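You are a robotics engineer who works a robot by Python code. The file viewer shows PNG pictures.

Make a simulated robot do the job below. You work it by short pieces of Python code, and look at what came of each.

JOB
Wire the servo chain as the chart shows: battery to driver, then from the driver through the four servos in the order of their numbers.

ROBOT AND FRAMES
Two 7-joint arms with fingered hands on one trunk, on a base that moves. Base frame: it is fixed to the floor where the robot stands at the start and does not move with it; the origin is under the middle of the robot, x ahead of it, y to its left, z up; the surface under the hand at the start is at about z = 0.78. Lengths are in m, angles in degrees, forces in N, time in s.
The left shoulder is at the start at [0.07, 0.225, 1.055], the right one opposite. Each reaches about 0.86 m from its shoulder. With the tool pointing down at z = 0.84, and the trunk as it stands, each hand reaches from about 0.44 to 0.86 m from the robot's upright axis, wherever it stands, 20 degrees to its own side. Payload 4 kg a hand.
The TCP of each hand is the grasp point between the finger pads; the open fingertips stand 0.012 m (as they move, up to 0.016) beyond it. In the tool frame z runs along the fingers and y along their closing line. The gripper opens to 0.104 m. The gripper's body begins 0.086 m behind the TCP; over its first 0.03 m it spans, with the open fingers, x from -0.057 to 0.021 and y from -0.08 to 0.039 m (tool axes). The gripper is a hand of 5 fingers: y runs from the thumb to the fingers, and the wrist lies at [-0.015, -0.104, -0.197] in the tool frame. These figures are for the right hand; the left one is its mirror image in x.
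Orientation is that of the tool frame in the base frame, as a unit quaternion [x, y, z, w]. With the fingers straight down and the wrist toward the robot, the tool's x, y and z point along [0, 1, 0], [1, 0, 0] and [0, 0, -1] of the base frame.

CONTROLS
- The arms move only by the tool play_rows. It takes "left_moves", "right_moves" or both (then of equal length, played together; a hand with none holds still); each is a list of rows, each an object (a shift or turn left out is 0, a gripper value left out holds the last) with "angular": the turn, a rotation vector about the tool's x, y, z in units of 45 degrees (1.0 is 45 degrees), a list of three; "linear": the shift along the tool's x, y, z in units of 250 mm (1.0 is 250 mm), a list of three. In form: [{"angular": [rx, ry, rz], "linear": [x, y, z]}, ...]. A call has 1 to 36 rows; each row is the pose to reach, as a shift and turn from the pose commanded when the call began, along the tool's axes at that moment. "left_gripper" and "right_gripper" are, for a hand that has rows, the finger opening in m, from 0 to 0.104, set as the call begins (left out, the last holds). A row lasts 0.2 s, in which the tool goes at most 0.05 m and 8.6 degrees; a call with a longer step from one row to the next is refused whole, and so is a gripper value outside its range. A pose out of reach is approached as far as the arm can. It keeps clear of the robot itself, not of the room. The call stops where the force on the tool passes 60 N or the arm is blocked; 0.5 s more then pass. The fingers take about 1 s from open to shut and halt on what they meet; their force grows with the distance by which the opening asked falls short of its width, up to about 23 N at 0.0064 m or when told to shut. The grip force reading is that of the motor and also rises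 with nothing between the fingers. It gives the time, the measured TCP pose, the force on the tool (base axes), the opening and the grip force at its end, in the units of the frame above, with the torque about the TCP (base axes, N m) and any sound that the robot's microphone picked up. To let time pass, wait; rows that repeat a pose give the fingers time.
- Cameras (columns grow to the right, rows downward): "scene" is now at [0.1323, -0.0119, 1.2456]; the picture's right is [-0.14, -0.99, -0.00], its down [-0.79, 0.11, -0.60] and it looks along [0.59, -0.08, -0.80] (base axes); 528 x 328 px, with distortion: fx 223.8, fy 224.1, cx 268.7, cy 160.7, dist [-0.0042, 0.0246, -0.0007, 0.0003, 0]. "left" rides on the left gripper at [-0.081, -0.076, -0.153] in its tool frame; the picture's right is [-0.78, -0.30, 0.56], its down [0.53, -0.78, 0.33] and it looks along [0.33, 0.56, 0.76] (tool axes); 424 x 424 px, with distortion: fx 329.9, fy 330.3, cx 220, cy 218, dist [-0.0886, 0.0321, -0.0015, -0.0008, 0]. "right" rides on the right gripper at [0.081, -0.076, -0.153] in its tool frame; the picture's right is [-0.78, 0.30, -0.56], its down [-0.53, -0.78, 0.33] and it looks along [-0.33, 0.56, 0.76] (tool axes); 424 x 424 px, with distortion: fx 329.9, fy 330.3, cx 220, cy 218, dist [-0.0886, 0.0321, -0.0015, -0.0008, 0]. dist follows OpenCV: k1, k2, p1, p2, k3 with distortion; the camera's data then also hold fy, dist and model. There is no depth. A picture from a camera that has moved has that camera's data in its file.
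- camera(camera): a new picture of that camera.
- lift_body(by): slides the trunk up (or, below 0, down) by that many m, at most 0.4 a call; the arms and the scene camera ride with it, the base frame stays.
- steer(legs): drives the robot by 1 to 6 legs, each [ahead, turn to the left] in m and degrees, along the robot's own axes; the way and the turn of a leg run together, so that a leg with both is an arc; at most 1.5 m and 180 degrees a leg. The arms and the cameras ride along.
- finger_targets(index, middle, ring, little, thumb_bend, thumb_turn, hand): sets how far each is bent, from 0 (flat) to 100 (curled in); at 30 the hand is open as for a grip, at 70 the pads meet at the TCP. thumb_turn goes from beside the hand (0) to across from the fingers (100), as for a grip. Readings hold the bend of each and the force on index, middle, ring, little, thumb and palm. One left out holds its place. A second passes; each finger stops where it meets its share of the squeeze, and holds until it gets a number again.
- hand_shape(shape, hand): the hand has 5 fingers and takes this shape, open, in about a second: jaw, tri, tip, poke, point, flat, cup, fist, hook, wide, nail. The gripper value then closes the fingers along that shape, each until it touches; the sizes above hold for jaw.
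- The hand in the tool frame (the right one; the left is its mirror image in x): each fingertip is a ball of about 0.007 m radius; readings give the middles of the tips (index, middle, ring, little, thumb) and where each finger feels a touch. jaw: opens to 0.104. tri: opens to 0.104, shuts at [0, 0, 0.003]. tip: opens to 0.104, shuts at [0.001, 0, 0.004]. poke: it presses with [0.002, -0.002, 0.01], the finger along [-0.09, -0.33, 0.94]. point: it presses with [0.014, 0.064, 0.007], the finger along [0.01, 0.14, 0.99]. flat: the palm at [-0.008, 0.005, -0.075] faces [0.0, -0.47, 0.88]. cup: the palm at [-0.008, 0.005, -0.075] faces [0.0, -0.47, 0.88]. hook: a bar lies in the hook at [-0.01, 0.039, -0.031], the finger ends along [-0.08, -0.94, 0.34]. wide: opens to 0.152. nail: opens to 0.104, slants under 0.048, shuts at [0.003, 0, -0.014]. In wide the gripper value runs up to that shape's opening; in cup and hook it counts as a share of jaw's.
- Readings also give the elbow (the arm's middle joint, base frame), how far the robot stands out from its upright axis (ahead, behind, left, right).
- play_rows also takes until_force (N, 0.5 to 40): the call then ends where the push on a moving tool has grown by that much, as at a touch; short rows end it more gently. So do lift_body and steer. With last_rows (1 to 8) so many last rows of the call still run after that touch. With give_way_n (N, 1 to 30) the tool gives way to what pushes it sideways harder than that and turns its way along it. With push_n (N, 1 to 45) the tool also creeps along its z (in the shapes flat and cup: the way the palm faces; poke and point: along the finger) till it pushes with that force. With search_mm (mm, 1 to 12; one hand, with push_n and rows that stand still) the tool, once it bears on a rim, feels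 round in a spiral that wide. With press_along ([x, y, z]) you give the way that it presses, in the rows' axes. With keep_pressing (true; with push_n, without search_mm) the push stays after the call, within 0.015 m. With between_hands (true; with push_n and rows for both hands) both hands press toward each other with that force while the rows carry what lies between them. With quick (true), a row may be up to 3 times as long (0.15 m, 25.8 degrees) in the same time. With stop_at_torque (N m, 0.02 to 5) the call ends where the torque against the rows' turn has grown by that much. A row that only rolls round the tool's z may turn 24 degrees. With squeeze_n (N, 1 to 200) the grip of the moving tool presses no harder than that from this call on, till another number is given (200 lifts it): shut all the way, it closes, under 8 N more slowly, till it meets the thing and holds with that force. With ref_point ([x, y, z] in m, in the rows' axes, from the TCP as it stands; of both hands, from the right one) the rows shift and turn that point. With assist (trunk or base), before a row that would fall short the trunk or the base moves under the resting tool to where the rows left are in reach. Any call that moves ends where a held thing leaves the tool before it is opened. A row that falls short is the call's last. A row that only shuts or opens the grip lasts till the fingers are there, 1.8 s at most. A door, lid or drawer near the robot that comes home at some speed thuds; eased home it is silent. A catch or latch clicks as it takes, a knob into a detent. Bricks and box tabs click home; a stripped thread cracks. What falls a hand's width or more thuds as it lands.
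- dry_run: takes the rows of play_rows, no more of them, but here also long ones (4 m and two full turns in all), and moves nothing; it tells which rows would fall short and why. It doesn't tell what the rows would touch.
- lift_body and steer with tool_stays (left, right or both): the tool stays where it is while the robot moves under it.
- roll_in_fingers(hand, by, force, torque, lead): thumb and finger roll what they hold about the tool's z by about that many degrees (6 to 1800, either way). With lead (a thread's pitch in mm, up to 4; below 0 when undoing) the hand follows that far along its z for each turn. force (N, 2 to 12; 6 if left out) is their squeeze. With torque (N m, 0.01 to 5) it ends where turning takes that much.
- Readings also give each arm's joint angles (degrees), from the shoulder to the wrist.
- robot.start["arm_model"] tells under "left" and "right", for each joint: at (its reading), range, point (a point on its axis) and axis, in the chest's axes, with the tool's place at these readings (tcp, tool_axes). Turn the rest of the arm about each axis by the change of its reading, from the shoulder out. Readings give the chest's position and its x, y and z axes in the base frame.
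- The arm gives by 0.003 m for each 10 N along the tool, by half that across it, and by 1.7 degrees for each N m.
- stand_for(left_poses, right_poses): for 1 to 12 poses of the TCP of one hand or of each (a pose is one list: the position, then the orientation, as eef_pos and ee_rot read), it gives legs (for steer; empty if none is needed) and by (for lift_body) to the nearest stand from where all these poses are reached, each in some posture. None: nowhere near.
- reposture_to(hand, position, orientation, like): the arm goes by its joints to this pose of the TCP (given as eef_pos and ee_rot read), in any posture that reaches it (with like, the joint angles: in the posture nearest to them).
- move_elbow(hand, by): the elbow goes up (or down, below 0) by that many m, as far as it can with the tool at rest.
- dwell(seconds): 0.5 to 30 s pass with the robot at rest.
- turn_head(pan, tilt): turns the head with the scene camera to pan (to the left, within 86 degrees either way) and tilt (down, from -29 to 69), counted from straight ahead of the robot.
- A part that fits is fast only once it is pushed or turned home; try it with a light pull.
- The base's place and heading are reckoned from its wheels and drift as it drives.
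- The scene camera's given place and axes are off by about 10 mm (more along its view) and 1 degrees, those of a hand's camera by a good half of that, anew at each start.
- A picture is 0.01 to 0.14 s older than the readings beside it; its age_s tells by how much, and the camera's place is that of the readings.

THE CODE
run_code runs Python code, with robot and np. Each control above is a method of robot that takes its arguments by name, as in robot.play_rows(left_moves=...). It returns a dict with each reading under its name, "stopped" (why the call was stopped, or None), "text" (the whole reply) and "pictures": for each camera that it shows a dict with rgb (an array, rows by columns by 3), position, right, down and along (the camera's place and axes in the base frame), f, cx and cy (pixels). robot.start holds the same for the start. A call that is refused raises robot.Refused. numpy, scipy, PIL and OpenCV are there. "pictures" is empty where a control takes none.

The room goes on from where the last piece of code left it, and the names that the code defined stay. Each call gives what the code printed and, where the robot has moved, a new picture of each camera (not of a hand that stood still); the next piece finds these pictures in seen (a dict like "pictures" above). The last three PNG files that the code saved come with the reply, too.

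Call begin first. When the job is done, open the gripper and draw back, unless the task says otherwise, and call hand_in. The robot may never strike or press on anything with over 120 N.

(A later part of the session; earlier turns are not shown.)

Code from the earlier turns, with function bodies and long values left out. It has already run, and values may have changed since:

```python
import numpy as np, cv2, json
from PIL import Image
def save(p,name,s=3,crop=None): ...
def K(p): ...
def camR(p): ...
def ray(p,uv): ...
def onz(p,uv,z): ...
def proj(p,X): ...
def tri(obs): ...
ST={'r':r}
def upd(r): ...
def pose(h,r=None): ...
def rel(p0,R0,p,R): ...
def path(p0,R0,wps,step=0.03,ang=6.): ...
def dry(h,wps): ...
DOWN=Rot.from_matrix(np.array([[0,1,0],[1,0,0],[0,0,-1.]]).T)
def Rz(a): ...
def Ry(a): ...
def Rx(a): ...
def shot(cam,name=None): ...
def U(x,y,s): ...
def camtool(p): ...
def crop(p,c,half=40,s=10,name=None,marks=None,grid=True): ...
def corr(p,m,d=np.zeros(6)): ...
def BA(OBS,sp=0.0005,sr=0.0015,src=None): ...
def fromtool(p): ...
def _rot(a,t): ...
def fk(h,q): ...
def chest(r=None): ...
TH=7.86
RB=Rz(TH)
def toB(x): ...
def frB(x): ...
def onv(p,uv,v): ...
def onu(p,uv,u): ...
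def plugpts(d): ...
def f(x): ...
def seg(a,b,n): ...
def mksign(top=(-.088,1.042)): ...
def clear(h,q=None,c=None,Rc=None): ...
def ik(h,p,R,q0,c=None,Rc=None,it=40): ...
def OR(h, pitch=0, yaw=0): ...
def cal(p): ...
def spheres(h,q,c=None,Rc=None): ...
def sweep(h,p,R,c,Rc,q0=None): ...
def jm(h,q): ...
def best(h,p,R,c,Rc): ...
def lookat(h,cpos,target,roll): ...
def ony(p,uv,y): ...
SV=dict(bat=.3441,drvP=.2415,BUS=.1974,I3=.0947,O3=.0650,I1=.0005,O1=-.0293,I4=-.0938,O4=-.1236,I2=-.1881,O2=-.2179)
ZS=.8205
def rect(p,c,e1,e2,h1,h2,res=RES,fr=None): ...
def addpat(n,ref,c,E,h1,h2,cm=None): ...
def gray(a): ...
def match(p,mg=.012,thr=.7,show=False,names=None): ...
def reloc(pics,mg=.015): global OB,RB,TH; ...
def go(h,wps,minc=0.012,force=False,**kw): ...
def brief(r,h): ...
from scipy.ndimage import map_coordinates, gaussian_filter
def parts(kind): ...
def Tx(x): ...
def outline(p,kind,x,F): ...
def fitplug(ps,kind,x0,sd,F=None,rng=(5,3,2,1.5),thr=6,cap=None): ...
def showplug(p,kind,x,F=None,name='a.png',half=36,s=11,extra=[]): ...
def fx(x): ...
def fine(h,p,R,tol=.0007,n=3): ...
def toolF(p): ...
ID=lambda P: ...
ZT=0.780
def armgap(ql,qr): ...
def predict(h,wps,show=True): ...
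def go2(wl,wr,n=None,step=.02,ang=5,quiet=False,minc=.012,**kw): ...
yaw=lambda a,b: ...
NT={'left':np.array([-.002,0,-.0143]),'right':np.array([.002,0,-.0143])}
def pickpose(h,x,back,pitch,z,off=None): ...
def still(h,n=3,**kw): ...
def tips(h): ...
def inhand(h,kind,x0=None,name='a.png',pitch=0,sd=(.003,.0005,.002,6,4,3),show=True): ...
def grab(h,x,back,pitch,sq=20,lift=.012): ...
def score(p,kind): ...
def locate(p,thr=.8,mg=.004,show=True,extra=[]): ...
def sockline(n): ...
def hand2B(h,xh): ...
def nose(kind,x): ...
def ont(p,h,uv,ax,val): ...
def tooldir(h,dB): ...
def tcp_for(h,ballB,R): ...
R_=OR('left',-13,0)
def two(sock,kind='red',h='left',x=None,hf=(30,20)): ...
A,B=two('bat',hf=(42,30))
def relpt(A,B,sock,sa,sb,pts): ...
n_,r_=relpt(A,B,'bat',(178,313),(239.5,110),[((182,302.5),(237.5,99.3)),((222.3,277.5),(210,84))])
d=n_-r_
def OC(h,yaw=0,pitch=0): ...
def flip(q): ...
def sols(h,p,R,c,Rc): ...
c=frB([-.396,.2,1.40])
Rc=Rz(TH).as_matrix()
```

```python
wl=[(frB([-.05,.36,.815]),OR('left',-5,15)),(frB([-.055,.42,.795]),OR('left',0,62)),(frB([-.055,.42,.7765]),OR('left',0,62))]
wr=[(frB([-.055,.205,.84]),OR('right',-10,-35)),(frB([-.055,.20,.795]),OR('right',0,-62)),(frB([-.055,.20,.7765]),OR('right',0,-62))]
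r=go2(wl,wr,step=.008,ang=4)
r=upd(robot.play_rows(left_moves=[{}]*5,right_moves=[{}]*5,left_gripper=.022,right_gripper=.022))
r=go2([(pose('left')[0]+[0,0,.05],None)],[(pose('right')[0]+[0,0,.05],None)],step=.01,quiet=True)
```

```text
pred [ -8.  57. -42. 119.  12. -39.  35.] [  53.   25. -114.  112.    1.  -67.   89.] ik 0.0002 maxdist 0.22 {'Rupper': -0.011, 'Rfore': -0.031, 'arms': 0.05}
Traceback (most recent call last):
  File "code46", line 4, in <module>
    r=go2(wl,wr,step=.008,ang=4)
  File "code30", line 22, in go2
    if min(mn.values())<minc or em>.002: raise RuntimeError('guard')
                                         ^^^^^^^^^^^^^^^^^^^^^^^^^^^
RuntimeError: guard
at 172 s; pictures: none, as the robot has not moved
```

```python
c,Rc=chest()
for dz in (.05,.1):
    q,e=ik('right',*pose('right'),ST['r']['right_joint angles'],c+[0,0,dz],Rc);print(dz,q.round(),e,clear('right',q,c+[0,0,dz],Rc))
r=upd(robot.lift_body(by=0.08,tool_stays='both'));brief(r,'left');brief(r,'right');print(r['chest position'],clear('right'))
wl=[(frB([-.05,.40,.815]),OR('left',-5,15)),(frB([-.05,.485,.795]),OR('left',0,62)),(frB([-.05,.485,.7765]),OR('left',0,62))]
wr=[(frB([-.055,.25,.84]),OR('right',-10,-35)),(frB([-.05,.265,.795]),OR('right',0,-62)),(frB([-.05,.265,.7765]),OR('right',0,-62))]
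go2(wl,wr,step=.008,ang=4,dry=True)
```

```text
0.05 [  63.   19. -128.  114.   -6.  -64.   64.] 3.0167178381305272e-05 {'upper': 0.085, 'fore': 0.03, 'wrist': 0.137, 'cam': 0.21, 'stalk': 0.192, 'palm': 0.155, 'fing': 0.216, 'wallR': 0.349, 'table': 0.148}
0.1 [  58.   17. -129.  104.  -11.  -60.   67.] 8.682462613882939e-07 {'upper': 0.103, 'fore': 0.044, 'wrist': 0.137, 'cam': 0.21, 'stalk': 0.192, 'palm': 0.155, 'fing': 0.216, 'wallR': 0.358, 'table': 0.148}
left t 173.2 stop None B [-0.0234  0.3416  0.8089] F_B [-0.3 -0.4  0.1] w 0.0043 gf 20.7 ff [17.3, 0.0, 0.0, 0.0, 16.9, 0.0] q [ 27  49 -76  99  66 -28 -55]
   | left_touch: [[-0.0031, 0.0041, -0.0116], -, -, -, [-0.0036, -0.0069, -0.0128]]
   | right_touch: [[0.0024, 0.0024, -0.0096], -, -, -, [0.0026, -0.0059, -0.0098]]
right t 173.2 stop None B [-0.0447  0.2047  0.8397] F_B [-0.7  0.6 -0.4] w 0.0025 gf 20.2 ff [15.7, 0.0, 0.0, 0.0, 16.2, 0.0] q [  61   17 -129  108   -8  -62   66]
   | left_touch: [[-0.0031, 0.0041, -0.0116], -, -, -, [-0.0036, -0.0069, -0.0128]]
   | right_touch: [[0.0024, 0.0024, -0.0096], -, -, -, [0.0026, -0.0059, -0.0098]]
[0.1771, -0.154, 1.3577] {'upper': 0.098, 'fore': 0.04, 'wrist': 0.137, 'cam': 0.21, 'stalk': 0.191, 'palm': 0.155, 'fing': 0.215, 'wallR': 0.355, 'table': 0.149}
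pred [-13.  52. -34.  99.  27. -22.  13.] [  44.   11. -113.   89.   -1.  -59.   91.] ik 0.0001 maxdist 0.22 {'Rupper': 0.022, 'Rfore': 0.009, 'arms': 0.05}
at 173 s; pictures: scene
```

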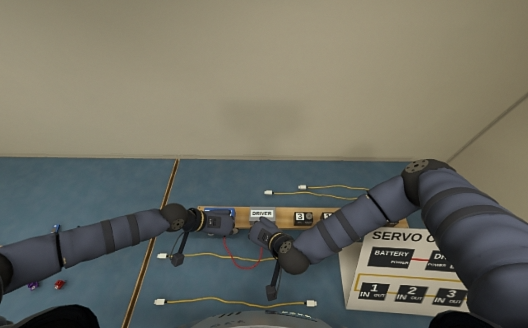

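```python
wl=[(frB([-.05,.41,.81]),OR('left',-5,15)),(frB([-.045,.505,.79]),OR('left',0,60)),(frB([-.045,.505,.7765]),OR('left',0,60))]
wr=[(frB([-.055,.26,.82]),OR('right',-10,-35)),(frB([-.045,.295,.79]),OR('right',0,-55)),(frB([-.045,.295,.7765]),OR('right',0,-55))]
r=go2(wl,wr,step=.012,ang=5)
r=upd(robot.play_rows(left_moves=[{}]*5,right_moves=[{}]*5,left_gripper=.022,right_gripper=.022))
r=go2([(pose('left')[0]+[0,0,.06],None)],[(pose('right')[0]+[0,0,.06],None)],step=.01,quiet=True)
```

```text
pred [-10.  56. -38.  97.  35. -19.   7.] [  46.    7. -114.   85.    2.  -54.   86.] ik 0.0002 maxdist 0.21 {'Rupper': 0.026, 'Rfore': 0.02, 'arms': 0.05}
left t 177.5 stop None B [-0.0434  0.5045  0.7767] F_B [-0.1  0.   0.4] w 0.0044 gf 20.1 ff [17.3, 0.0, 0.1, 0.0, 16.8, 0.0] q [-10  56 -38  97  35 -19   7]
   | left_touch: [[-0.0028, 0.002, -0.0116], -, -, -, [-0.0022, -0.0053, -0.0136]]
   | right_touch: [[0.0022, 0.0041, -0.0095], -, -, -, [0.0023, -0.006, -0.0113]]
right t 177.5 stop None B [-0.0465  0.2954  0.7782] F_B [ 0.1 -0.5  0.3] w 0.0029 gf 20.2 ff [16.9, 0.1, 0.1, 0.1, 17.7, 0.1] q [  44    8 -111   85    1  -54   82]
   | left_touch: [[-0.0028, 0.002, -0.0116], -, -, -, [-0.0022, -0.0053, -0.0136]]
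   | right_touch: [[0.0022, 0.0041, -0.0095], -, -, -, [0.0023, -0.006, -0.0113]]
pred [-14.  62. -31. 109.  35. -25.  13.] [  49.   11. -109.   97.    6.  -62.   80.] ik 0.0002 maxdist 0.209 {'Rupper': 0.019, 'Rfore': 0.015}
at 181 s; pictures: scene, right, left
```

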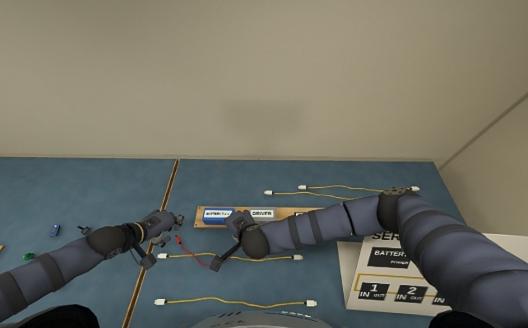

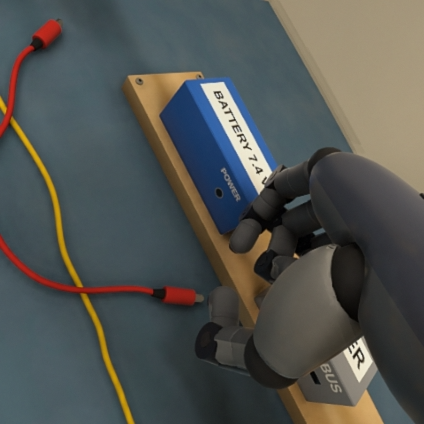

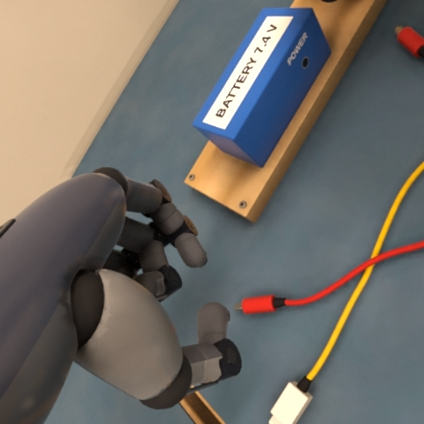

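```python
A=locate(shot('left'));B=locate(shot('right'))
def findred(p,front,rear):
    a=toB(onz(p,front,ZT+.0053));b=toB(onz(p,rear,ZT+.0053))
    return fitplug(p,'red',np.r_[a,yaw(a,b),0,0],[.004,.004,.0001,8,.3,.1])
xRL=findred(A,(243,306),(273,303));xRR=findred(B,(195,297),(165,295));print(fx(xRL),fx(xRR))
r=go('right',[(frB([.0,.25,.95]),OR('right',0,-50)),(frB([.06,.05,1.12]),OR('right',0,-70))],minc=.01)
c,Rc=chest()
R_=OC('left',xRL[3]);p_=frB([xRL[0],xRL[1],.90])
print(sols('left',p_,R_,c,Rc));print(sols('left',p_-[0,0,.125],R_,c,Rc))
print(sols('left',frB([-.025,SV['bat'],.808]),OC('left'),c,Rc))
print(sols('left',frB([xRR[0],xRR[1],.775]),OC('left',xRR[3]),c,Rc))
print(sols('left',frB([-.025,SV['drvP'],.808]),OC('left'),c,Rc))
```

```text
bat:0.98(-2.5,0.6) batL:0.98(-2.3,0.0) batR:0.99(-2.8,0.1) 
bat:0.97(1.3,-2.7) BUS:0.97(-1.6,-3.1) batL:0.99(1.1,-3.4) 
pos [-38.9 512.  785. ] ypr [39.1  0.   0. ] pos [-37.  287.6 785. ] ypr [-33.   0.   0.]
right t 184.5 stop None B [0.0619 0.0479 1.1201] F_B [-0.2  0.3  0.2] w 0.0216 gf 0.1 ff [0.0, 0.0, 0.0, 0.0, 0.0, 0.0] q [ 85  58 -94 132  50 -66  62]
   err [ 2.1872 -1.7923  0.1067] 0.18
[([6, -20, 17, 103, -58, -111, 98], {}), ([73, 46, -118, 103, -104, 91, 15], {})]
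[([3, -8, 9, 80, -40, -102, 121], {}), ([60, 34, -122, 80, -107, 78, 10], {})]
[([-3, -11, -22, 87, -46, -101, 109], {}), ([62, 13, -123, 87, -120, 91, 3], {})]
[([-2, 2, -44, 86, -36, -92, 103], {}), ([53, 9, -122, 86, -144, 92, -18], {})]
[([5, -16, -35, 73, -40, -108, 124], {}), ([58, -2, -118, 73, -117, 95, 1], {})]
at 184 s; pictures: scene, right
```

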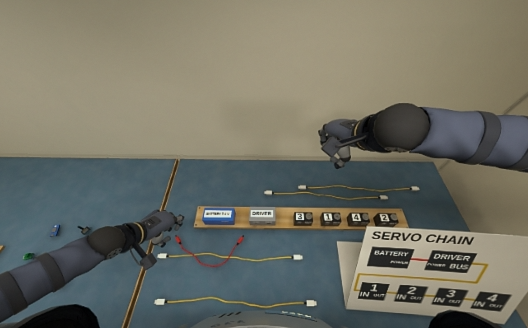

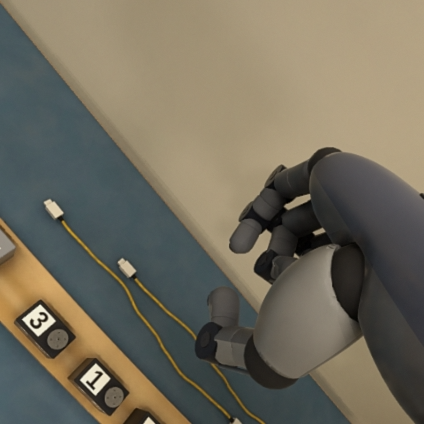

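```python
def swing(h,p,R,like,do=False):
    q1,e=ik(h,p,R,like,it=200);q0=np.array(ST['r'][h+'_joint angles']);lo=np.full(3,9.);hi=-lo;mn={}
    for t in np.linspace(0,1,25):
        q=q0+(q1-q0)*t
        for k,(v,rad) in spheres(h,q).items():
            if k!='upper': b=toB(v);lo=np.minimum(lo,b.min(0)-rad);hi=np.maximum(hi,b.max(0)+rad)
        c=clear(h,q);c['arms']=armgap(q,ST['r']['right_joint angles']) if h=='left' else armgap(ST['r']['left_joint angles'],q)
        for k,v in c.items(): mn[k]=min(mn.get(k,9),v)
    print('q1',q1.round(),'e',round(e,4),'box',lo.round(2),hi.round(2),{k:v for k,v in mn.items() if v<.1})
    if do:
        r=upd(robot.reposture_to(hand=h,position=np.array(p).tolist(),orientation=R.as_quat().tolist(),like=q1.tolist()));brief(r,h);return r
r=go('left',[(frB([-.0,.52,.96]),OR('left',0,80))])
swing('left',frB([-.04,.51,.94]),OC('left',39),[73,46,-118,103,-104,91,15])
swing('left',frB([-.04,.51,.90]),OC('left',39),[6,-15,17,103,-58,-111,98])
```

```text
left t 186.0 stop None B [0.0007 0.5207 0.9618] F_B [0.3 0.1 0. ] w 0.022 gf 0.0 ff [0.1, 0.0, 0.0, 0.0, 0.1, 0.0] q [-20  66 -10 126  31 -49  38]
   err [0.5588 0.7634 1.8067] 0.57
q1 [  77.   48. -117.  109. -101.   95.   16.] e 0.0 box [-0.4   0.21  0.93] [0.11 0.77 1.35] {}
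q1 [   5.  -19.   15.  104.  -57. -112.   98.] e 0.0 box [-0.41  0.28  0.91] [0.12 0.77 1.27] {}
at 186 s; pictures: scene, left
```

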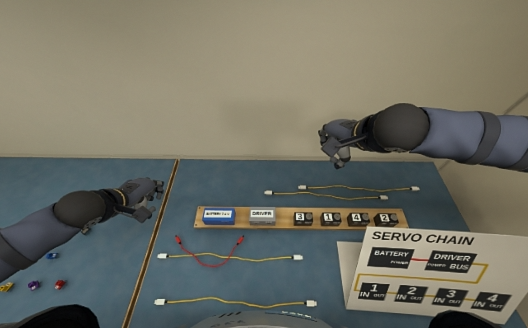

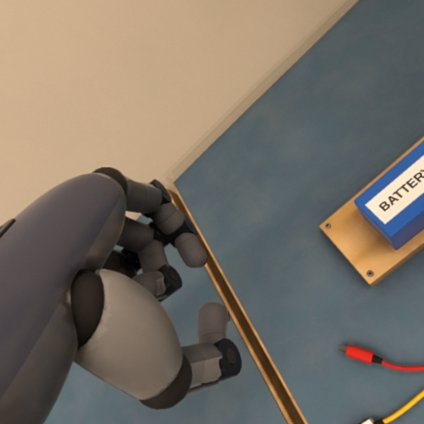

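```python
r=swing('left',frB([-.045,.51,.93]),OC('left',39),[73,46,-118,103,-104,91,15],do=True)
def pickpose(h,x,back,pitch,z,mode='A'):
    R=(OR(h,pitch,x[3]) if mode=='A' else OC(h,x[3],pitch)); g=np.array(x[:3])-Rz(x[3]).apply([back,0,0]); g[2]=z
    return frB(g)-R.apply(NT[h]+[0,-.001,0]),R
p_,R_=pickpose('left',xRL,.013,0,ZT+.035,'C')
r=go('left',[(p_,R_)],grip=.02,step=.02);print(fine('left',p_,R_))
p=cal(shot('left'));xRL=fitplug(p,'red',xRL,[.004,.004,.0001,8,.3,.1],rng=(8,5,3,2,1.5));print(fx(xRL));showplug(p,'red',xRL,half=70,s=6);
print('thumbDIP',ont(p,'left',(229,355),0,-.011))
```

```text
q1 [  76.   48. -117.  109. -102.   94.   16.] e 0.0 box [-0.4   0.21  0.92] [0.11 0.77 1.34] {}
left t 190.3 stop None B [-0.0448  0.5102  0.9303] F_B [-0.4  0.7  0.3] w 0.022 gf 0.1 ff [0.0, 0.0, 0.0, 0.0, 0.1, 0.0] q [  76   48 -116  109 -103   95   16]
left t 192.1 stop None B [-0.0511  0.5028  0.8004] F_B [ 0.3  0.1 -0.1] w 0.0213 gf 0.1 ff [0.0, 0.0, 0.0, 0.1, 0.1, 0.0] q [  61   37 -119   88 -109   82   14]
   err [ 0.2137 -0.4594 -0.2933] 0.12
[ 0.2137 -0.4594 -0.2933]
pos [-41.  510.1 785. ] ypr [38.7  0.   0. ]
thumbDIP [-0.011  -0.0429 -0.0303]
at 192 s; pictures: scene, left, a.png
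```

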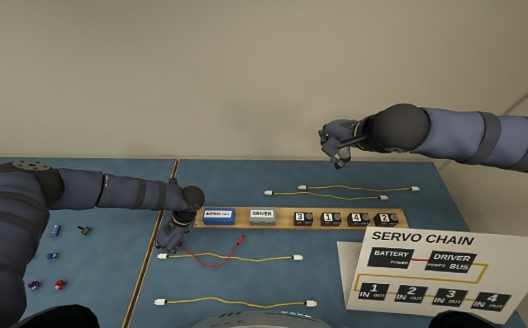

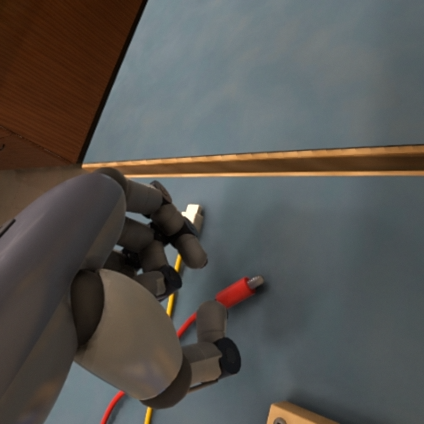

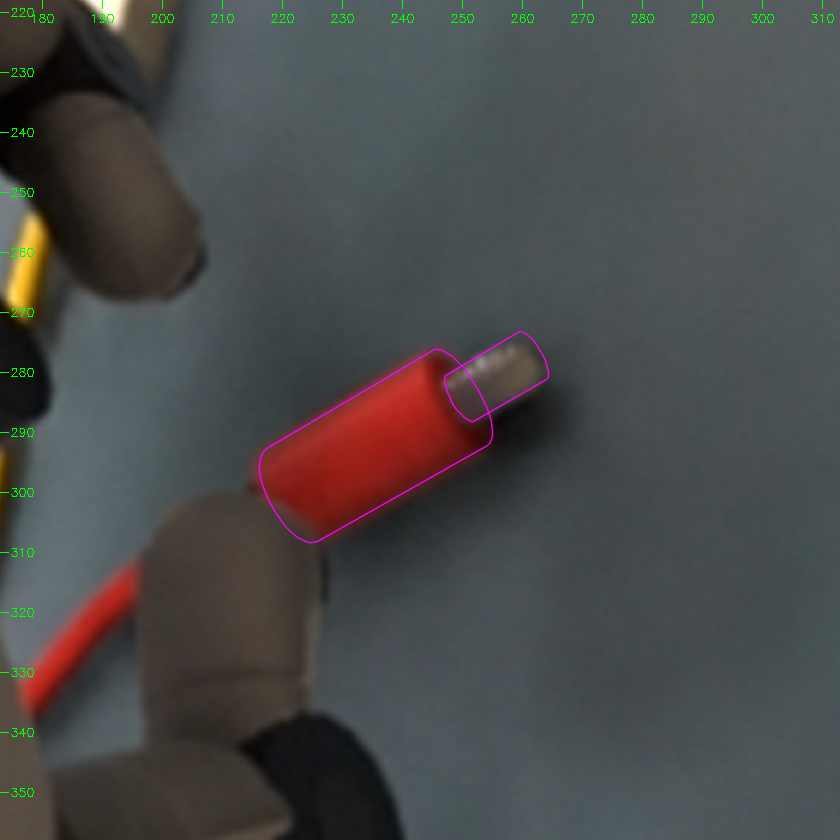

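```python
def grab(h,x,back,pitch,mode,sq=20,lift=.012):
    p_,R_=pickpose(h,x,back,pitch,ZT+.012,mode)
    r=go(h,[(p_,R_)],step=.005,quiet=True,until_force=4)
    if r['stopped']: brief(r,h);raise RuntimeError('early touch')
    fine(h,p_,R_);dn=tooldir(h,[0,0,-1])
    r=still(h,7,push_n=3,press_along=dn);brief(r,h)
    r=still(h,6,grip=0.,squeeze_n=5,push_n=3,press_along=dn)
    r=go(h,[(pose(h)[0]+[0,0,lift],None)],step=.006,quiet=True)
    r=still(h,5,grip=0.,squeeze_n=sq);brief(r,h);tips(h)
    return r
def brief(r,h):
    p,R=pose(h,r)
    print(h,'t',r['time_s'],'B',toB(p),'F_B',RB.inv().apply(r[h+'_ft_force']).round(1),'w',r[h+'_grip_width'],'gf',r[h+'_grip_force'],'ff',r[h+'_finger forces'],'q',np.round(r[h+'_joint angles']).astype(int))
    known=set(robot.start.keys());o='right' if h=='left' else 'left'
    for l in r['text'].split('\n'):
        if l.split(':')[0] not in known and 'joints allow' not in l and not l.startswith(o+'_'): print('   |',l)
r=grab('left',xRL,.013,0,'C')
xl,a=inhand('left','red',[-.015,.002,.0125,180,0,0])
```

```text
left t 195.1 B [-0.0536  0.5022  0.772 ] F_B [-0.9  0.1  2.2] w 0.0215 gf 0.0 ff [2.7, 0.1, 0.1, 0.0, 0.1, 0.0] q [  58   34 -119   83 -109   79   12]
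   | left_mean force: [-0.13, 0.01, 0.38]
   | left_touch: [[-0.0061, 0.0155, -0.0068], -, -, -, -]
left t 199.1 B [-0.0541  0.5029  0.7845] F_B [-0.5 -0.   0.8] w 0.0046 gf 19.8 ff [16.4, 0.0, 0.0, 0.0, 15.8, 0.0] q [  59   36 -119   85 -109   80   13]
   | left_mean force: [-0.1, 0.31, -0.05]
   | left_touch: [[-0.0027, 0.0047, -0.011], -, -, -, [-0.0018, -0.0063, -0.0128]]
   tips [-0.0037, 0.0087, -0.0125] [-0.0033, -0.0101, -0.0158] bend [75.0, 100.0, 100.0, 100.0, 50.0, 100.0]
   inhand pos [-16.2   2.   13.5] ypr [178.1  -2.4  -0.5]
at 199 s; pictures: scene, left, a.png
```

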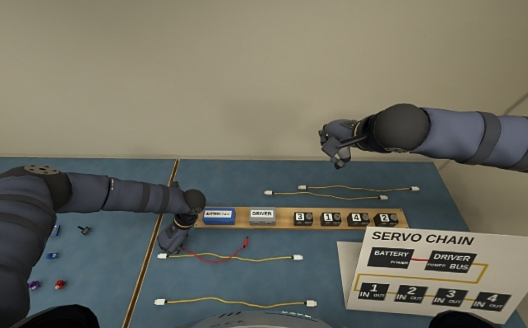

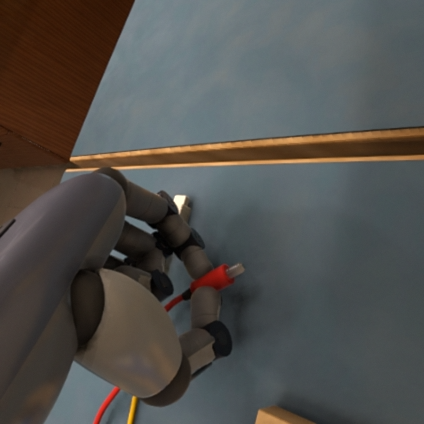

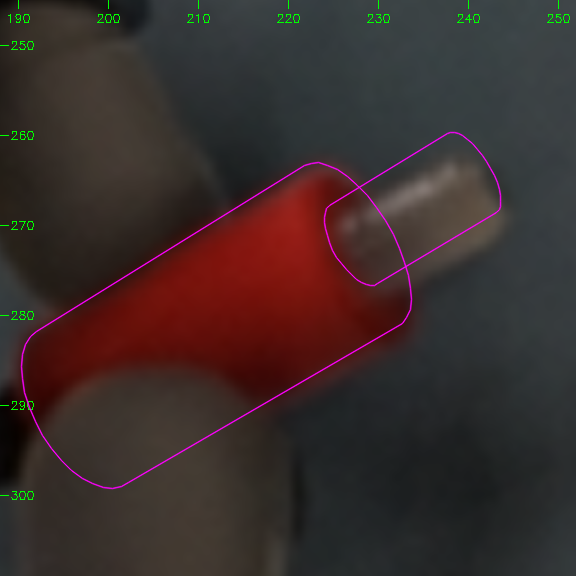

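```python
p=toolF(shot('left'))
def rayplane(p,uv,ax,val): d=ray(p,uv);o=p['position'];return o+d*(val-o[ax])/d[ax]
for y in (.001,.002,.003): print(y,rayplane(p,(240,267.5),1,y)*1000,rayplane(p,(227,274.5),1,y)*1000)
r=go('left',[(frB([-.06,.48,.82]),OC('left',30)),(frB([-.055,.36,.82]),OC('left',0)),(frB([-.042,.346,.8075]),OC('left',0))],step=.015,ang=4)
A=locate(shot('left'));print(A['position']-cal(shot('left'))['position'])
crop(A,(255,275),60,8,'a.png');
```

```text
0.001 [-21.7088   1.       8.3718] [-13.6592   1.       9.3331]
0.002 [-22.5662   2.      10.3711] [-14.6267   2.      11.3192]
0.003 [-23.4235   3.      12.3704] [-15.5943   3.      13.3053]
left t 204.3 B [-0.0418  0.3461  0.8076] F_B [ 0.   0.1 -0.2] w 0.0044 gf 20.1 ff [17.8, 0.0, 0.0, 0.1, 16.7, 0.0] q [  62   13 -124   90 -120   91    6]
   | left_touch: [[-0.0027, 0.0038, -0.0107], -, -, -, [-0.0026, -0.0065, -0.0127]]
   err [0.2048 0.1471 0.1067] 0.41
batL:0.98(3.1,0.8) batR:0.98(3.0,0.8) 
[0.0008 0.0023 0.0001]
at 205 s; pictures: scene, left, a.png
```

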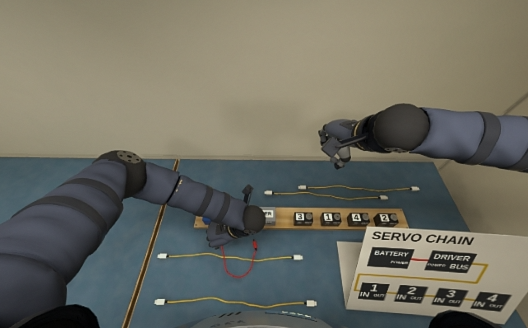

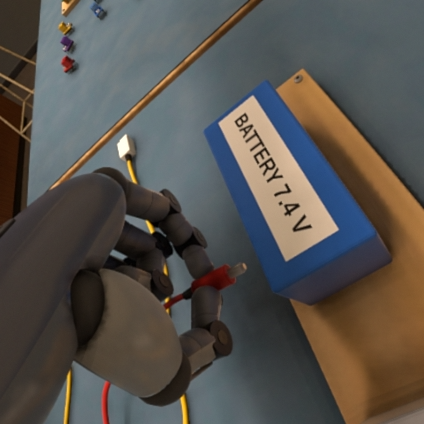

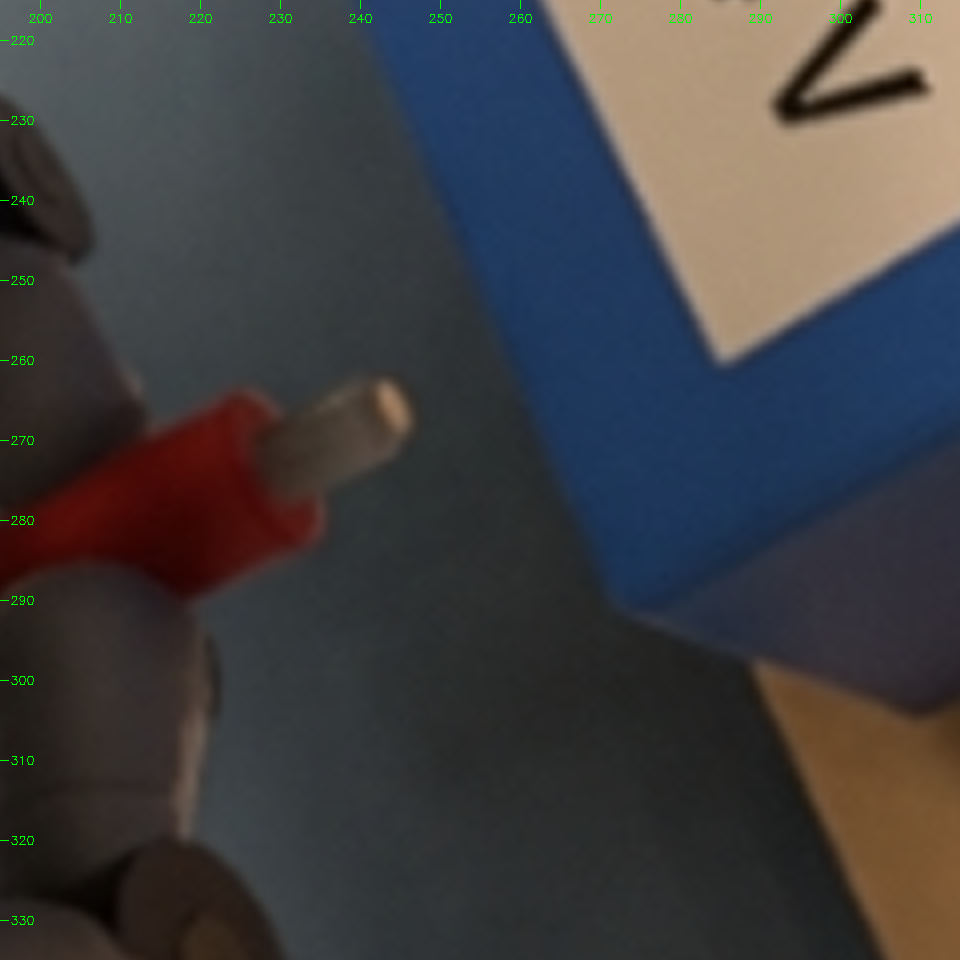

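```python
def cam2B(A,h,Ph):
    # a point given in the hand frame of toolF, into board coordinates by the located camera A
    q=toolF(A);Pc=(np.array(Ph)-q['position'])@camR(q);return toB(A['position']+camR(A)@Pc)
def shift(h,dB,**kw):
    p0,R0=pose(h);kw.setdefault('quiet',True);return go(h,[(p0+RB.apply(dB),R0)],**kw)
def rows(h,dB,n): 
    v=pose(h)[1].inv().apply(RB.apply(dB))/.25
    return {h+'_moves':[{'linear':(v*(i+1)/n).tolist()} for i in range(n)]}
nh=rayplane(toolF(A),(244,265.7),1,.003);print(nh)
nb=cam2B(A,'left',nh);print(nb)
tgt=np.array([-.004,SV['bat'],ZS-.0004])
r=shift('left',tgt-nb,step=.005)
A=locate(shot('left'),mg=.006);nb=cam2B(A,'left',nh);print(nb,toB(pose('left')[0]))
r=shift('left',tgt-nb)
A=locate(shot('left'),mg=.006);nb=cam2B(A,'left',nh);print(nb,toB(pose('left')[0]))
r=upd(robot.play_rows(**rows('left',[.009,0,0],9),until_force=2));brief(r,'left')
A=locate(shot('left'),mg=.006);nb=cam2B(A,'left',nh);print(nb)
crop(A,(225,275),50,8,'a.png');
```

```text
[-0.0256  0.003   0.0117]
[-0.016   0.3451  0.8192]
batL:0.98(3.9,0.3) batR:0.98(3.0,0.4) 
[-0.0045  0.3434  0.8194] [-0.0309  0.3441  0.8086]
batL:0.98(4.0,0.3) batR:0.98(3.1,0.5) 
[-0.0044  0.3433  0.8195] [-0.0308  0.344   0.8087]
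left t 211.1 B [-0.025   0.3436  0.8073] F_B [-0.3 -0.3 -0.3] w 0.0057 gf 20.4 ff [19.4, 0.0, 0.0, 0.0, 18.1, 0.0] q [  62   13 -124   87 -120   91    3]
   | left_touch: [[-0.0019, 0.0037, -0.0111], -, -, -, [-0.0036, -0.0065, -0.0145]]
   | stopped in row 8 (left hand): the force on the tool changed by as much as was asked; the commanded pose now lies on the row's line, as far along as the tool got
batL:0.98(2.2,0.9) batR:0.99(1.8,0.9) 
[0.0004 0.3435 0.8193]
at 211 s; pictures: scene, left, a.png
```

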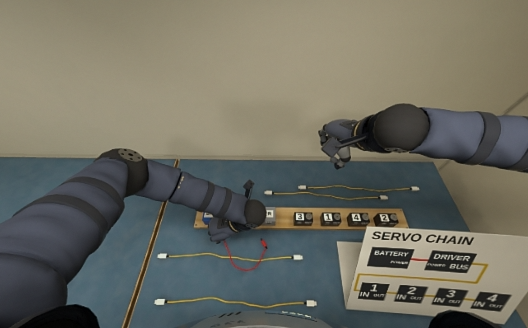

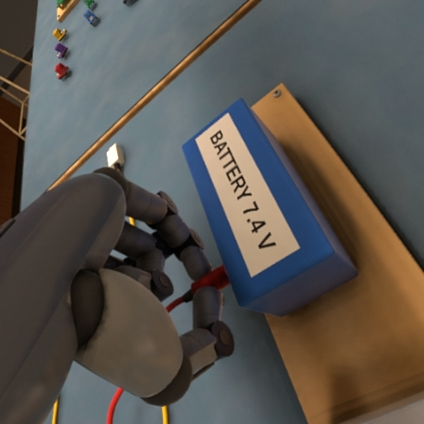

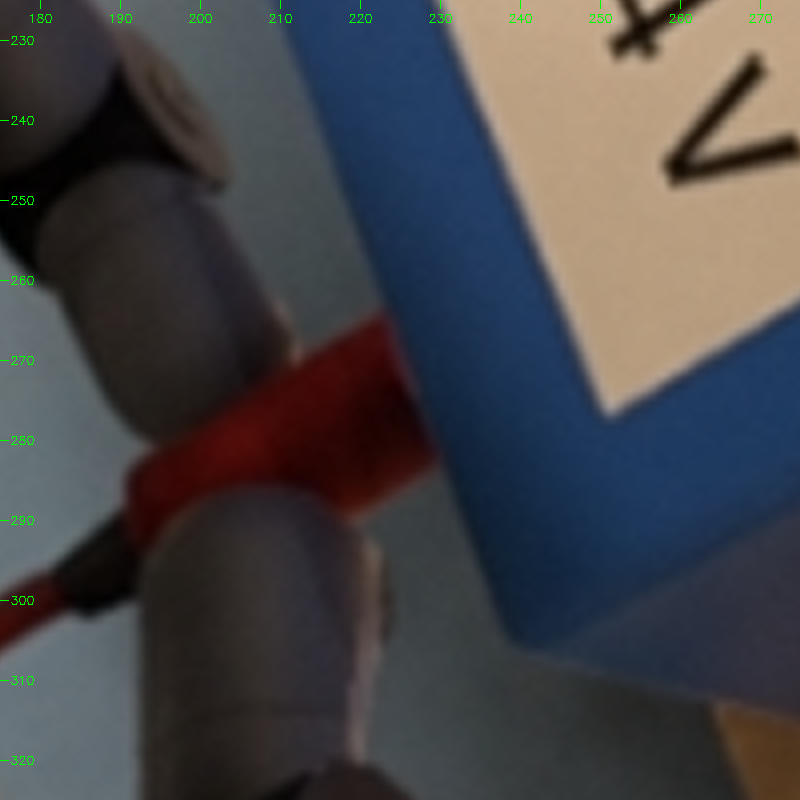

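```python
p0=toB(pose('left')[0])
r=still('left',10,push_n=10,search_mm=3,press_along=tooldir('left',[1,0,0]));brief(r,'left');print((toB(pose('left')[0])-p0)*1000,r['left_torque'])
A=locate(shot('left'),mg=.006);nb=cam2B(A,'left',nh);print(nb)
crop(A,(225,275),50,8,'a.png');
```

```text
left t 215.7 B [-0.0174  0.3448  0.8075] F_B [-3.5 -0.1 -0.2] w 0.0048 gf 19.7 ff [17.1, 0.0, 0.1, 0.0, 15.9, 0.0] q [  62   13 -124   88 -122   90    6]
   | left_mean force: [-5.67, -0.82, 0.39]
   | left_touch: [[-0.0016, 0.004, -0.0105], -, -, -, [-0.0011, -0.0058, -0.0131]]
   | the left tool went since the first touch: [0.0052, 0.0014, 0.0005]
   | stopped in row 10 (left hand): it sank and bears again, or is held from two sides; the commanded pose is now the measured one
[7.5373 1.1487 0.2   ] [0.03, -0.06, -0.03]
batL:0.98(4.0,0.1) batR:0.98(3.1,0.3) 
[0.0077 0.3446 0.8212]
at 216 s; pictures: scene, left, a.png
```

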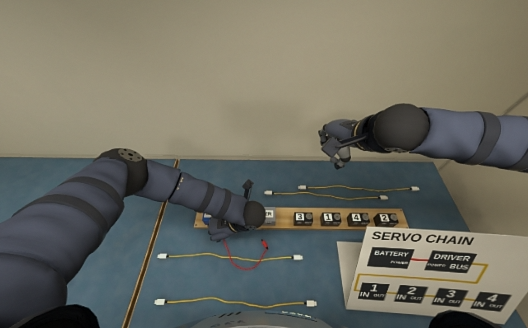

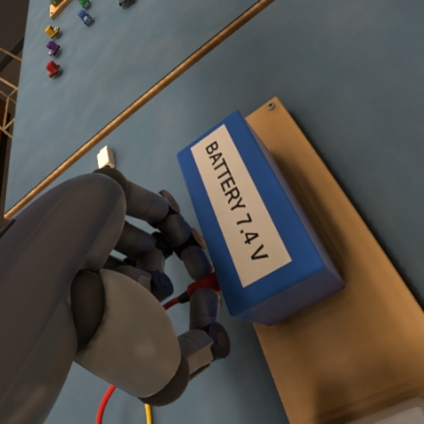

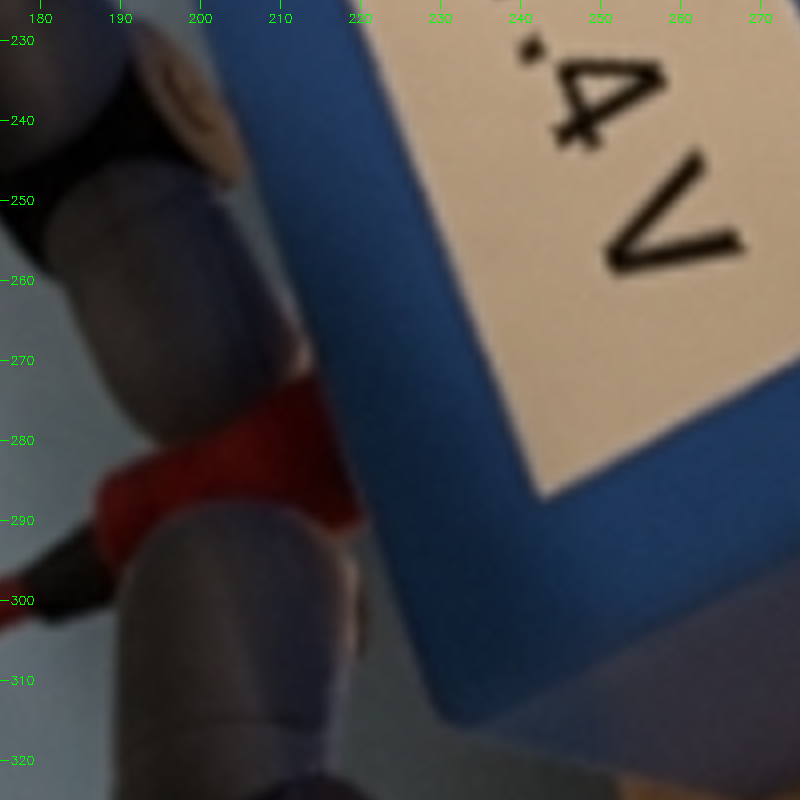

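```python
r=still('left',10,push_n=15,press_along=tooldir('left',[1,0,0]));brief(r,'left');print((toB(pose('left')[0])-p0)*1000,r['left_torque']);tips('left')
A=locate(shot('left'),mg=.006);nb=cam2B(A,'left',nh);print(nb)
crop(A,(225,275),50,8,'a.png');
```

```text
left t 218.0 B [-0.0127  0.3451  0.8073] F_B [-14.5   0.5  -1.4] w 0.0048 gf 19.8 ff [18.1, 0.1, 0.0, 0.0, 16.1, 0.1] q [  62   13 -124   86 -122   90    5]
   | left_mean force: [-11.67, -1.09, -0.44]
   | left_touch: [[-0.0019, 0.0039, -0.0111], -, -, -, [-0.001, -0.0055, -0.0129]]
   | heard: snap
[12.2323  1.4901  0.    ] [0.0, -0.18, 0.04]
   tips [-0.004, 0.0069, -0.0132] [-0.0011, -0.011, -0.0151] bend [75.0, 100.0, 100.0, 100.0, 50.0, 100.0]
batL:0.98(4.3,0.7) batR:0.97(3.6,0.7) 
[0.0118 0.3444 0.8203]
at 218 s; pictures: scene, left, a.png
```

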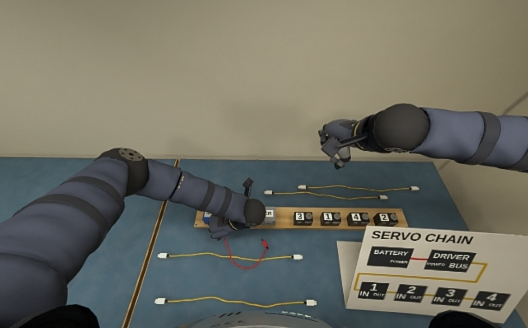

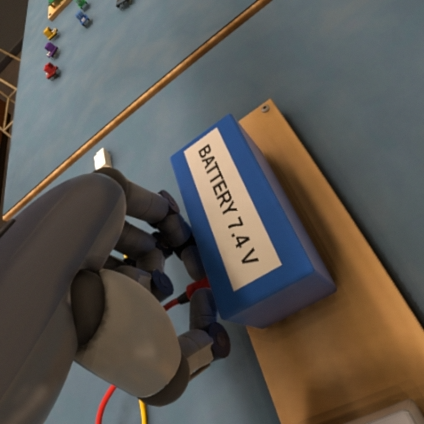

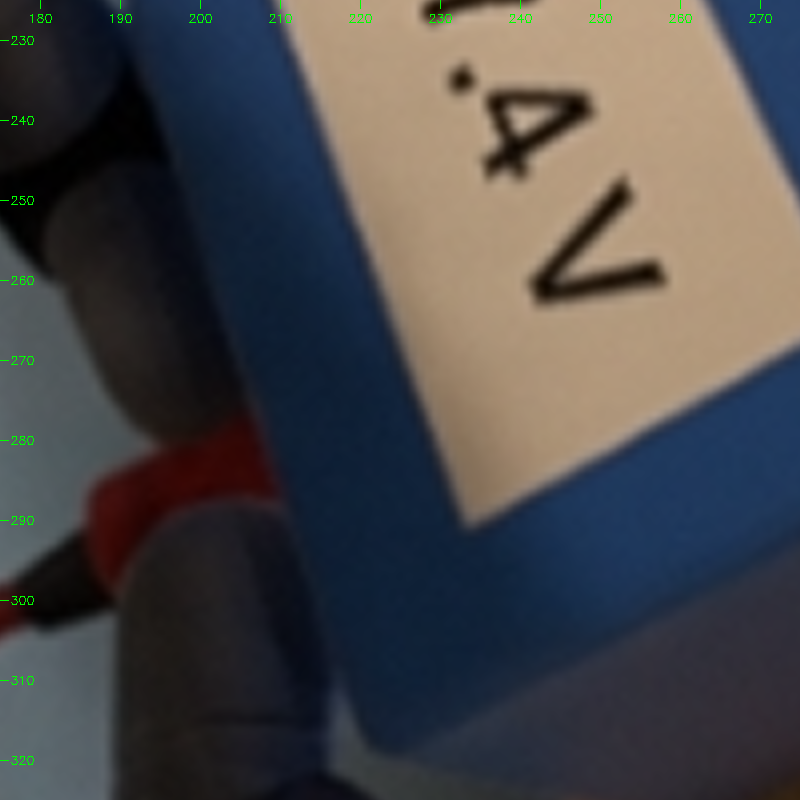

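```python
def meanF(h,r):
    for l in r['text'].split('\n'):
        if l.startswith(h+'_mean force'): return RB.inv().apply(json.loads(l.split(':')[1]))
def relax(h,n=3):
    for i in range(n):
        F=meanF(h,still(h,3));print('   F',F.round(1),toB(pose(h)[0]))
        if np.linalg.norm(F)<1.5: break
        upd(robot.play_rows(**rows(h,np.clip(F*[.00028,.00015,.0002],-.004,.004),2)))
def release(h,op=.022,up=.05):
    relax(h)
    r=still(h,5,grip=op);brief(r,h)
    r=upd(robot.play_rows(**rows(h,[-.002,0,.016],4),until_force=3))
    if r['stopped']: brief(r,h);raise RuntimeError('caught')
    shift(h,[-.005,0,up-.016],step=.012)
release('left',up=.06)
r=go('left',[(frB([-.06,.30,.86]),OC('left',-20))])
A=locate(shot('left'),mg=.006);save(A,'a.png',2.5)
```

```text
F [-14.8   0.9  -0.6] [-0.0127  0.345   0.8073]
   F [-8.7 -1.1 -1.6] [-0.0132  0.3452  0.8074]
   F [-6.6 -1.4 -1.5] [-0.0135  0.3454  0.8069]
left t 223.9 B [-0.0135  0.3451  0.8069] F_B [-1.8  0.3 -0.4] w 0.0225 gf 0.2 ff [0.0, 0.1, 0.1, 0.1, 0.0, 0.0] q [  62   13 -124   87 -122   90    5]
   | left_mean force: [-0.92, -0.28, 0.18]
left t 227.4 B [-0.0605  0.2985  0.859 ] F_B [0.4 0.2 0.5] w 0.0225 gf 0.1 ff [0.1, 0.0, 0.1, 0.1, 0.0, 0.0] q [  67    8 -127  103 -124   97    2]
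   err [-0.2611 -1.5744 -0.9933] 0.38
batL:0.99(2.0,1.1) batR:0.99(1.9,1.4)
at 227 s; pictures: scene, left, a.png
```

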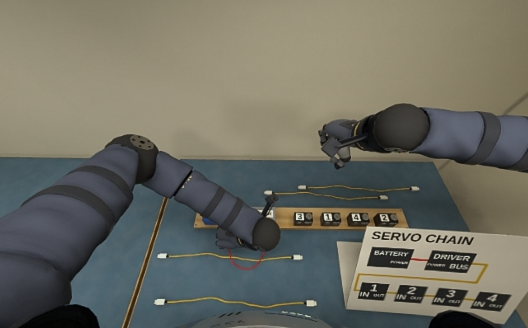

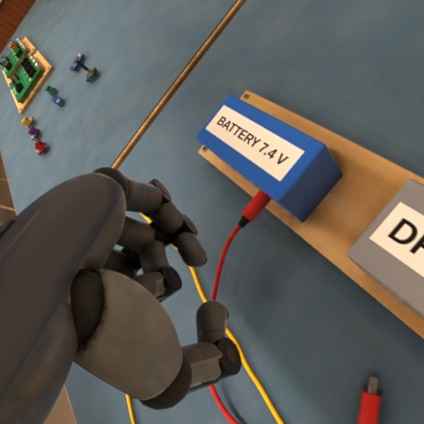

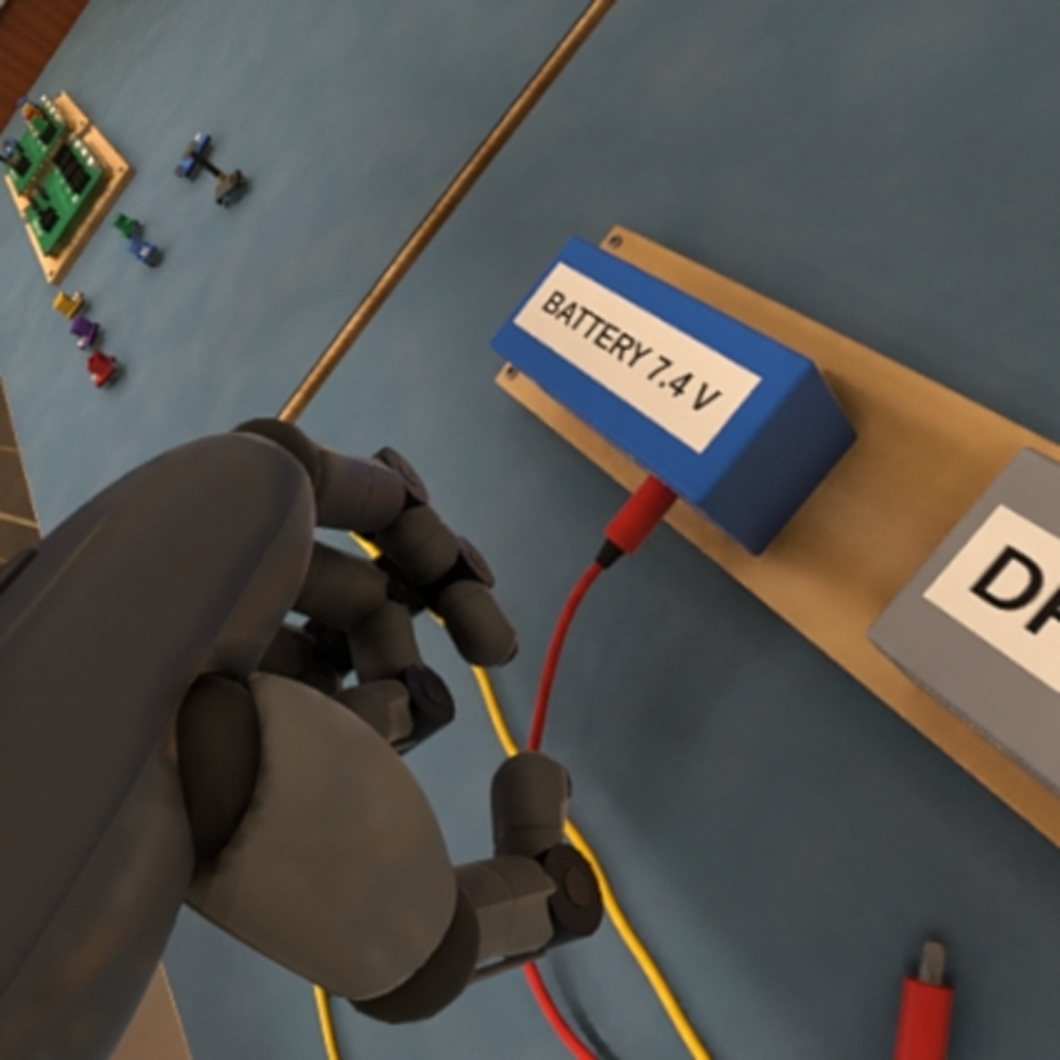

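```python
def score(p,kind):
    a=gaussian_filter(p['rgb'].astype(float),(.5,.5,0))
    if kind=='red': return a[...,0]-(a[...,1]+a[...,2])/2
    return np.minimum(a[...,0],a[...,2]*1.35)
p=cal(shot('left'))
a=toB(onz(p,U(928,987,2.5),ZT+.0053));b=toB(onz(p,U(921,1058,2.5),ZT+.0053));print(a,yaw(a,b))
xRR=np.r_[a,yaw(a,b),0,0]
p_,R_=pickpose('left',xRR,.013,0,ZT+.05,'C')
predict('left',[(p_,R_),(p_-[0,0,.04],R_)])
r=go('left',[(p_+[0,0,.02],R_),(p_,R_)],grip=.02,step=.02)
p=cal(shot('left'));xRR=fitplug(p,'red',xRR,[.004,.004,.0001,8,.3,.1],rng=(8,5,3,2,1.5));print(fx(xRR));showplug(p,'red',xRR,half=60,s=7);
```

```text
[-0.0547  0.2135  0.785 ] 34.935287430107415
left pred q [  49.   -7. -109.   56. -107.   94.   21.] err 0.0 jm 15.4 {}
left t 230.3 B [-0.0664  0.2057  0.8161] F_B [ 0.1 -0.   0.8] w 0.0204 gf 0.1 ff [0.1, 0.0, 0.1, 0.0, 0.0, 0.0] q [  48   -3 -101   65 -112  102   24]
   err [1.1178 0.0711 0.4067] 0.57
pos [-53.6 211.8 785. ] ypr [33.3  0.   0. ]
at 230 s; pictures: scene, left, a.png
```

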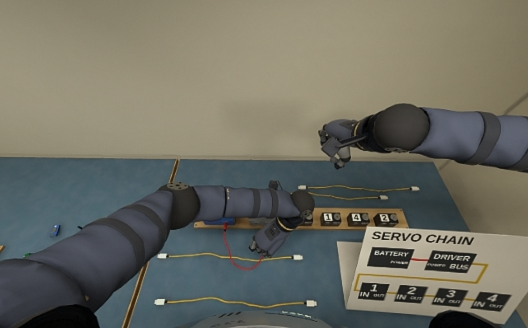

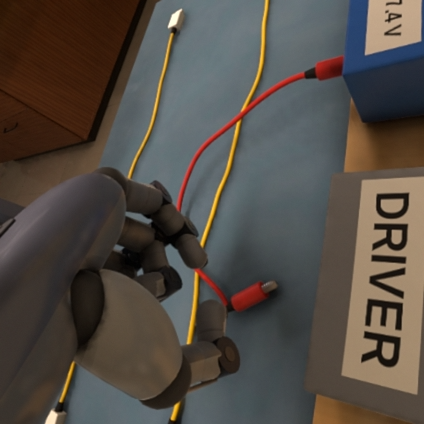

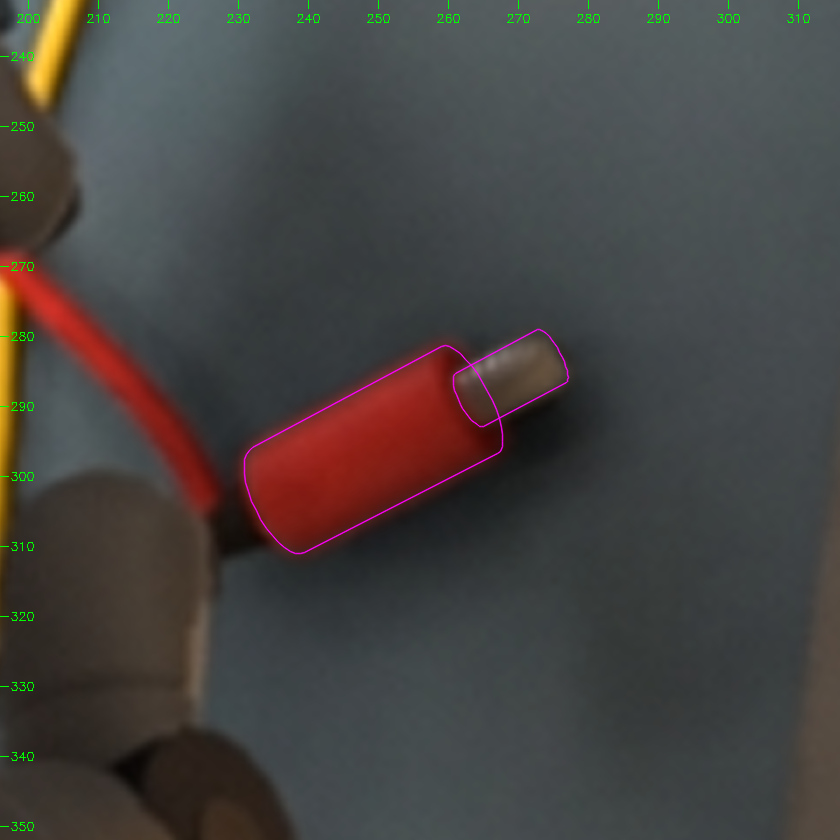

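```python
r=grab('left',xRR,.013,0,'C')
r=go('left',[(frB([-.06,.22,.812]),OC('left',15)),(frB([-.042,SV['drvP'],.8075]),OC('left',0))],step=.012,ang=4)
A=locate(shot('left'),mg=.007)
crop(A,(225,275),40,10,'a.png');
```

```text
left t 235.4 B [-0.0661  0.205   0.7722] F_B [-0.2  0.8  2.6] w 0.0207 gf 0.2 ff [2.2, 0.0, 0.0, 0.0, 0.3, 0.0] q [  43   -7  -99   54 -120  100   17]
   | left_mean force: [-0.02, 0.01, 0.01]
   | left_touch: [[-0.0057, 0.0126, -0.0068], -, -, -, -]
left t 239.2 B [-0.0656  0.2035  0.7835] F_B [0.4 0.5 0.2] w 0.0049 gf 19.8 ff [16.2, 0.0, 0.1, 0.1, 16.3, 0.1] q [  44   -6  -99   57 -119  101   18]
   | left_mean force: [-0.14, -0.32, -0.36]
   | left_touch: [[-0.0034, 0.0052, -0.0121], -, -, -, [-0.0027, -0.0048, -0.0136]]
   tips [-0.0037, 0.0087, -0.0141] [-0.003, -0.0102, -0.0154] bend [75.0, 100.0, 100.0, 100.0, 50.0, 100.0]
left t 241.4 B [-0.0424  0.2427  0.806 ] F_B [-0.  -0.2 -0.1] w 0.0048 gf 20.0 ff [17.4, 0.0, 0.0, 0.1, 17.3, 0.1] q [  50    1 -109   76 -127  103    0]
   | left_touch: [[-0.0016, 0.0042, -0.0108], -, -, -, [-0.0034, -0.0052, -0.0127]]
   err [-0.5299  1.1031 -1.4933] 0.22
batL:0.98(1.6,0.1) batR:0.99(2.2,0.4) drvL:0.88(2.4,1.3) drvR:0.86(2.3,1.6)
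at 241 s; pictures: scene, left, a.png
```

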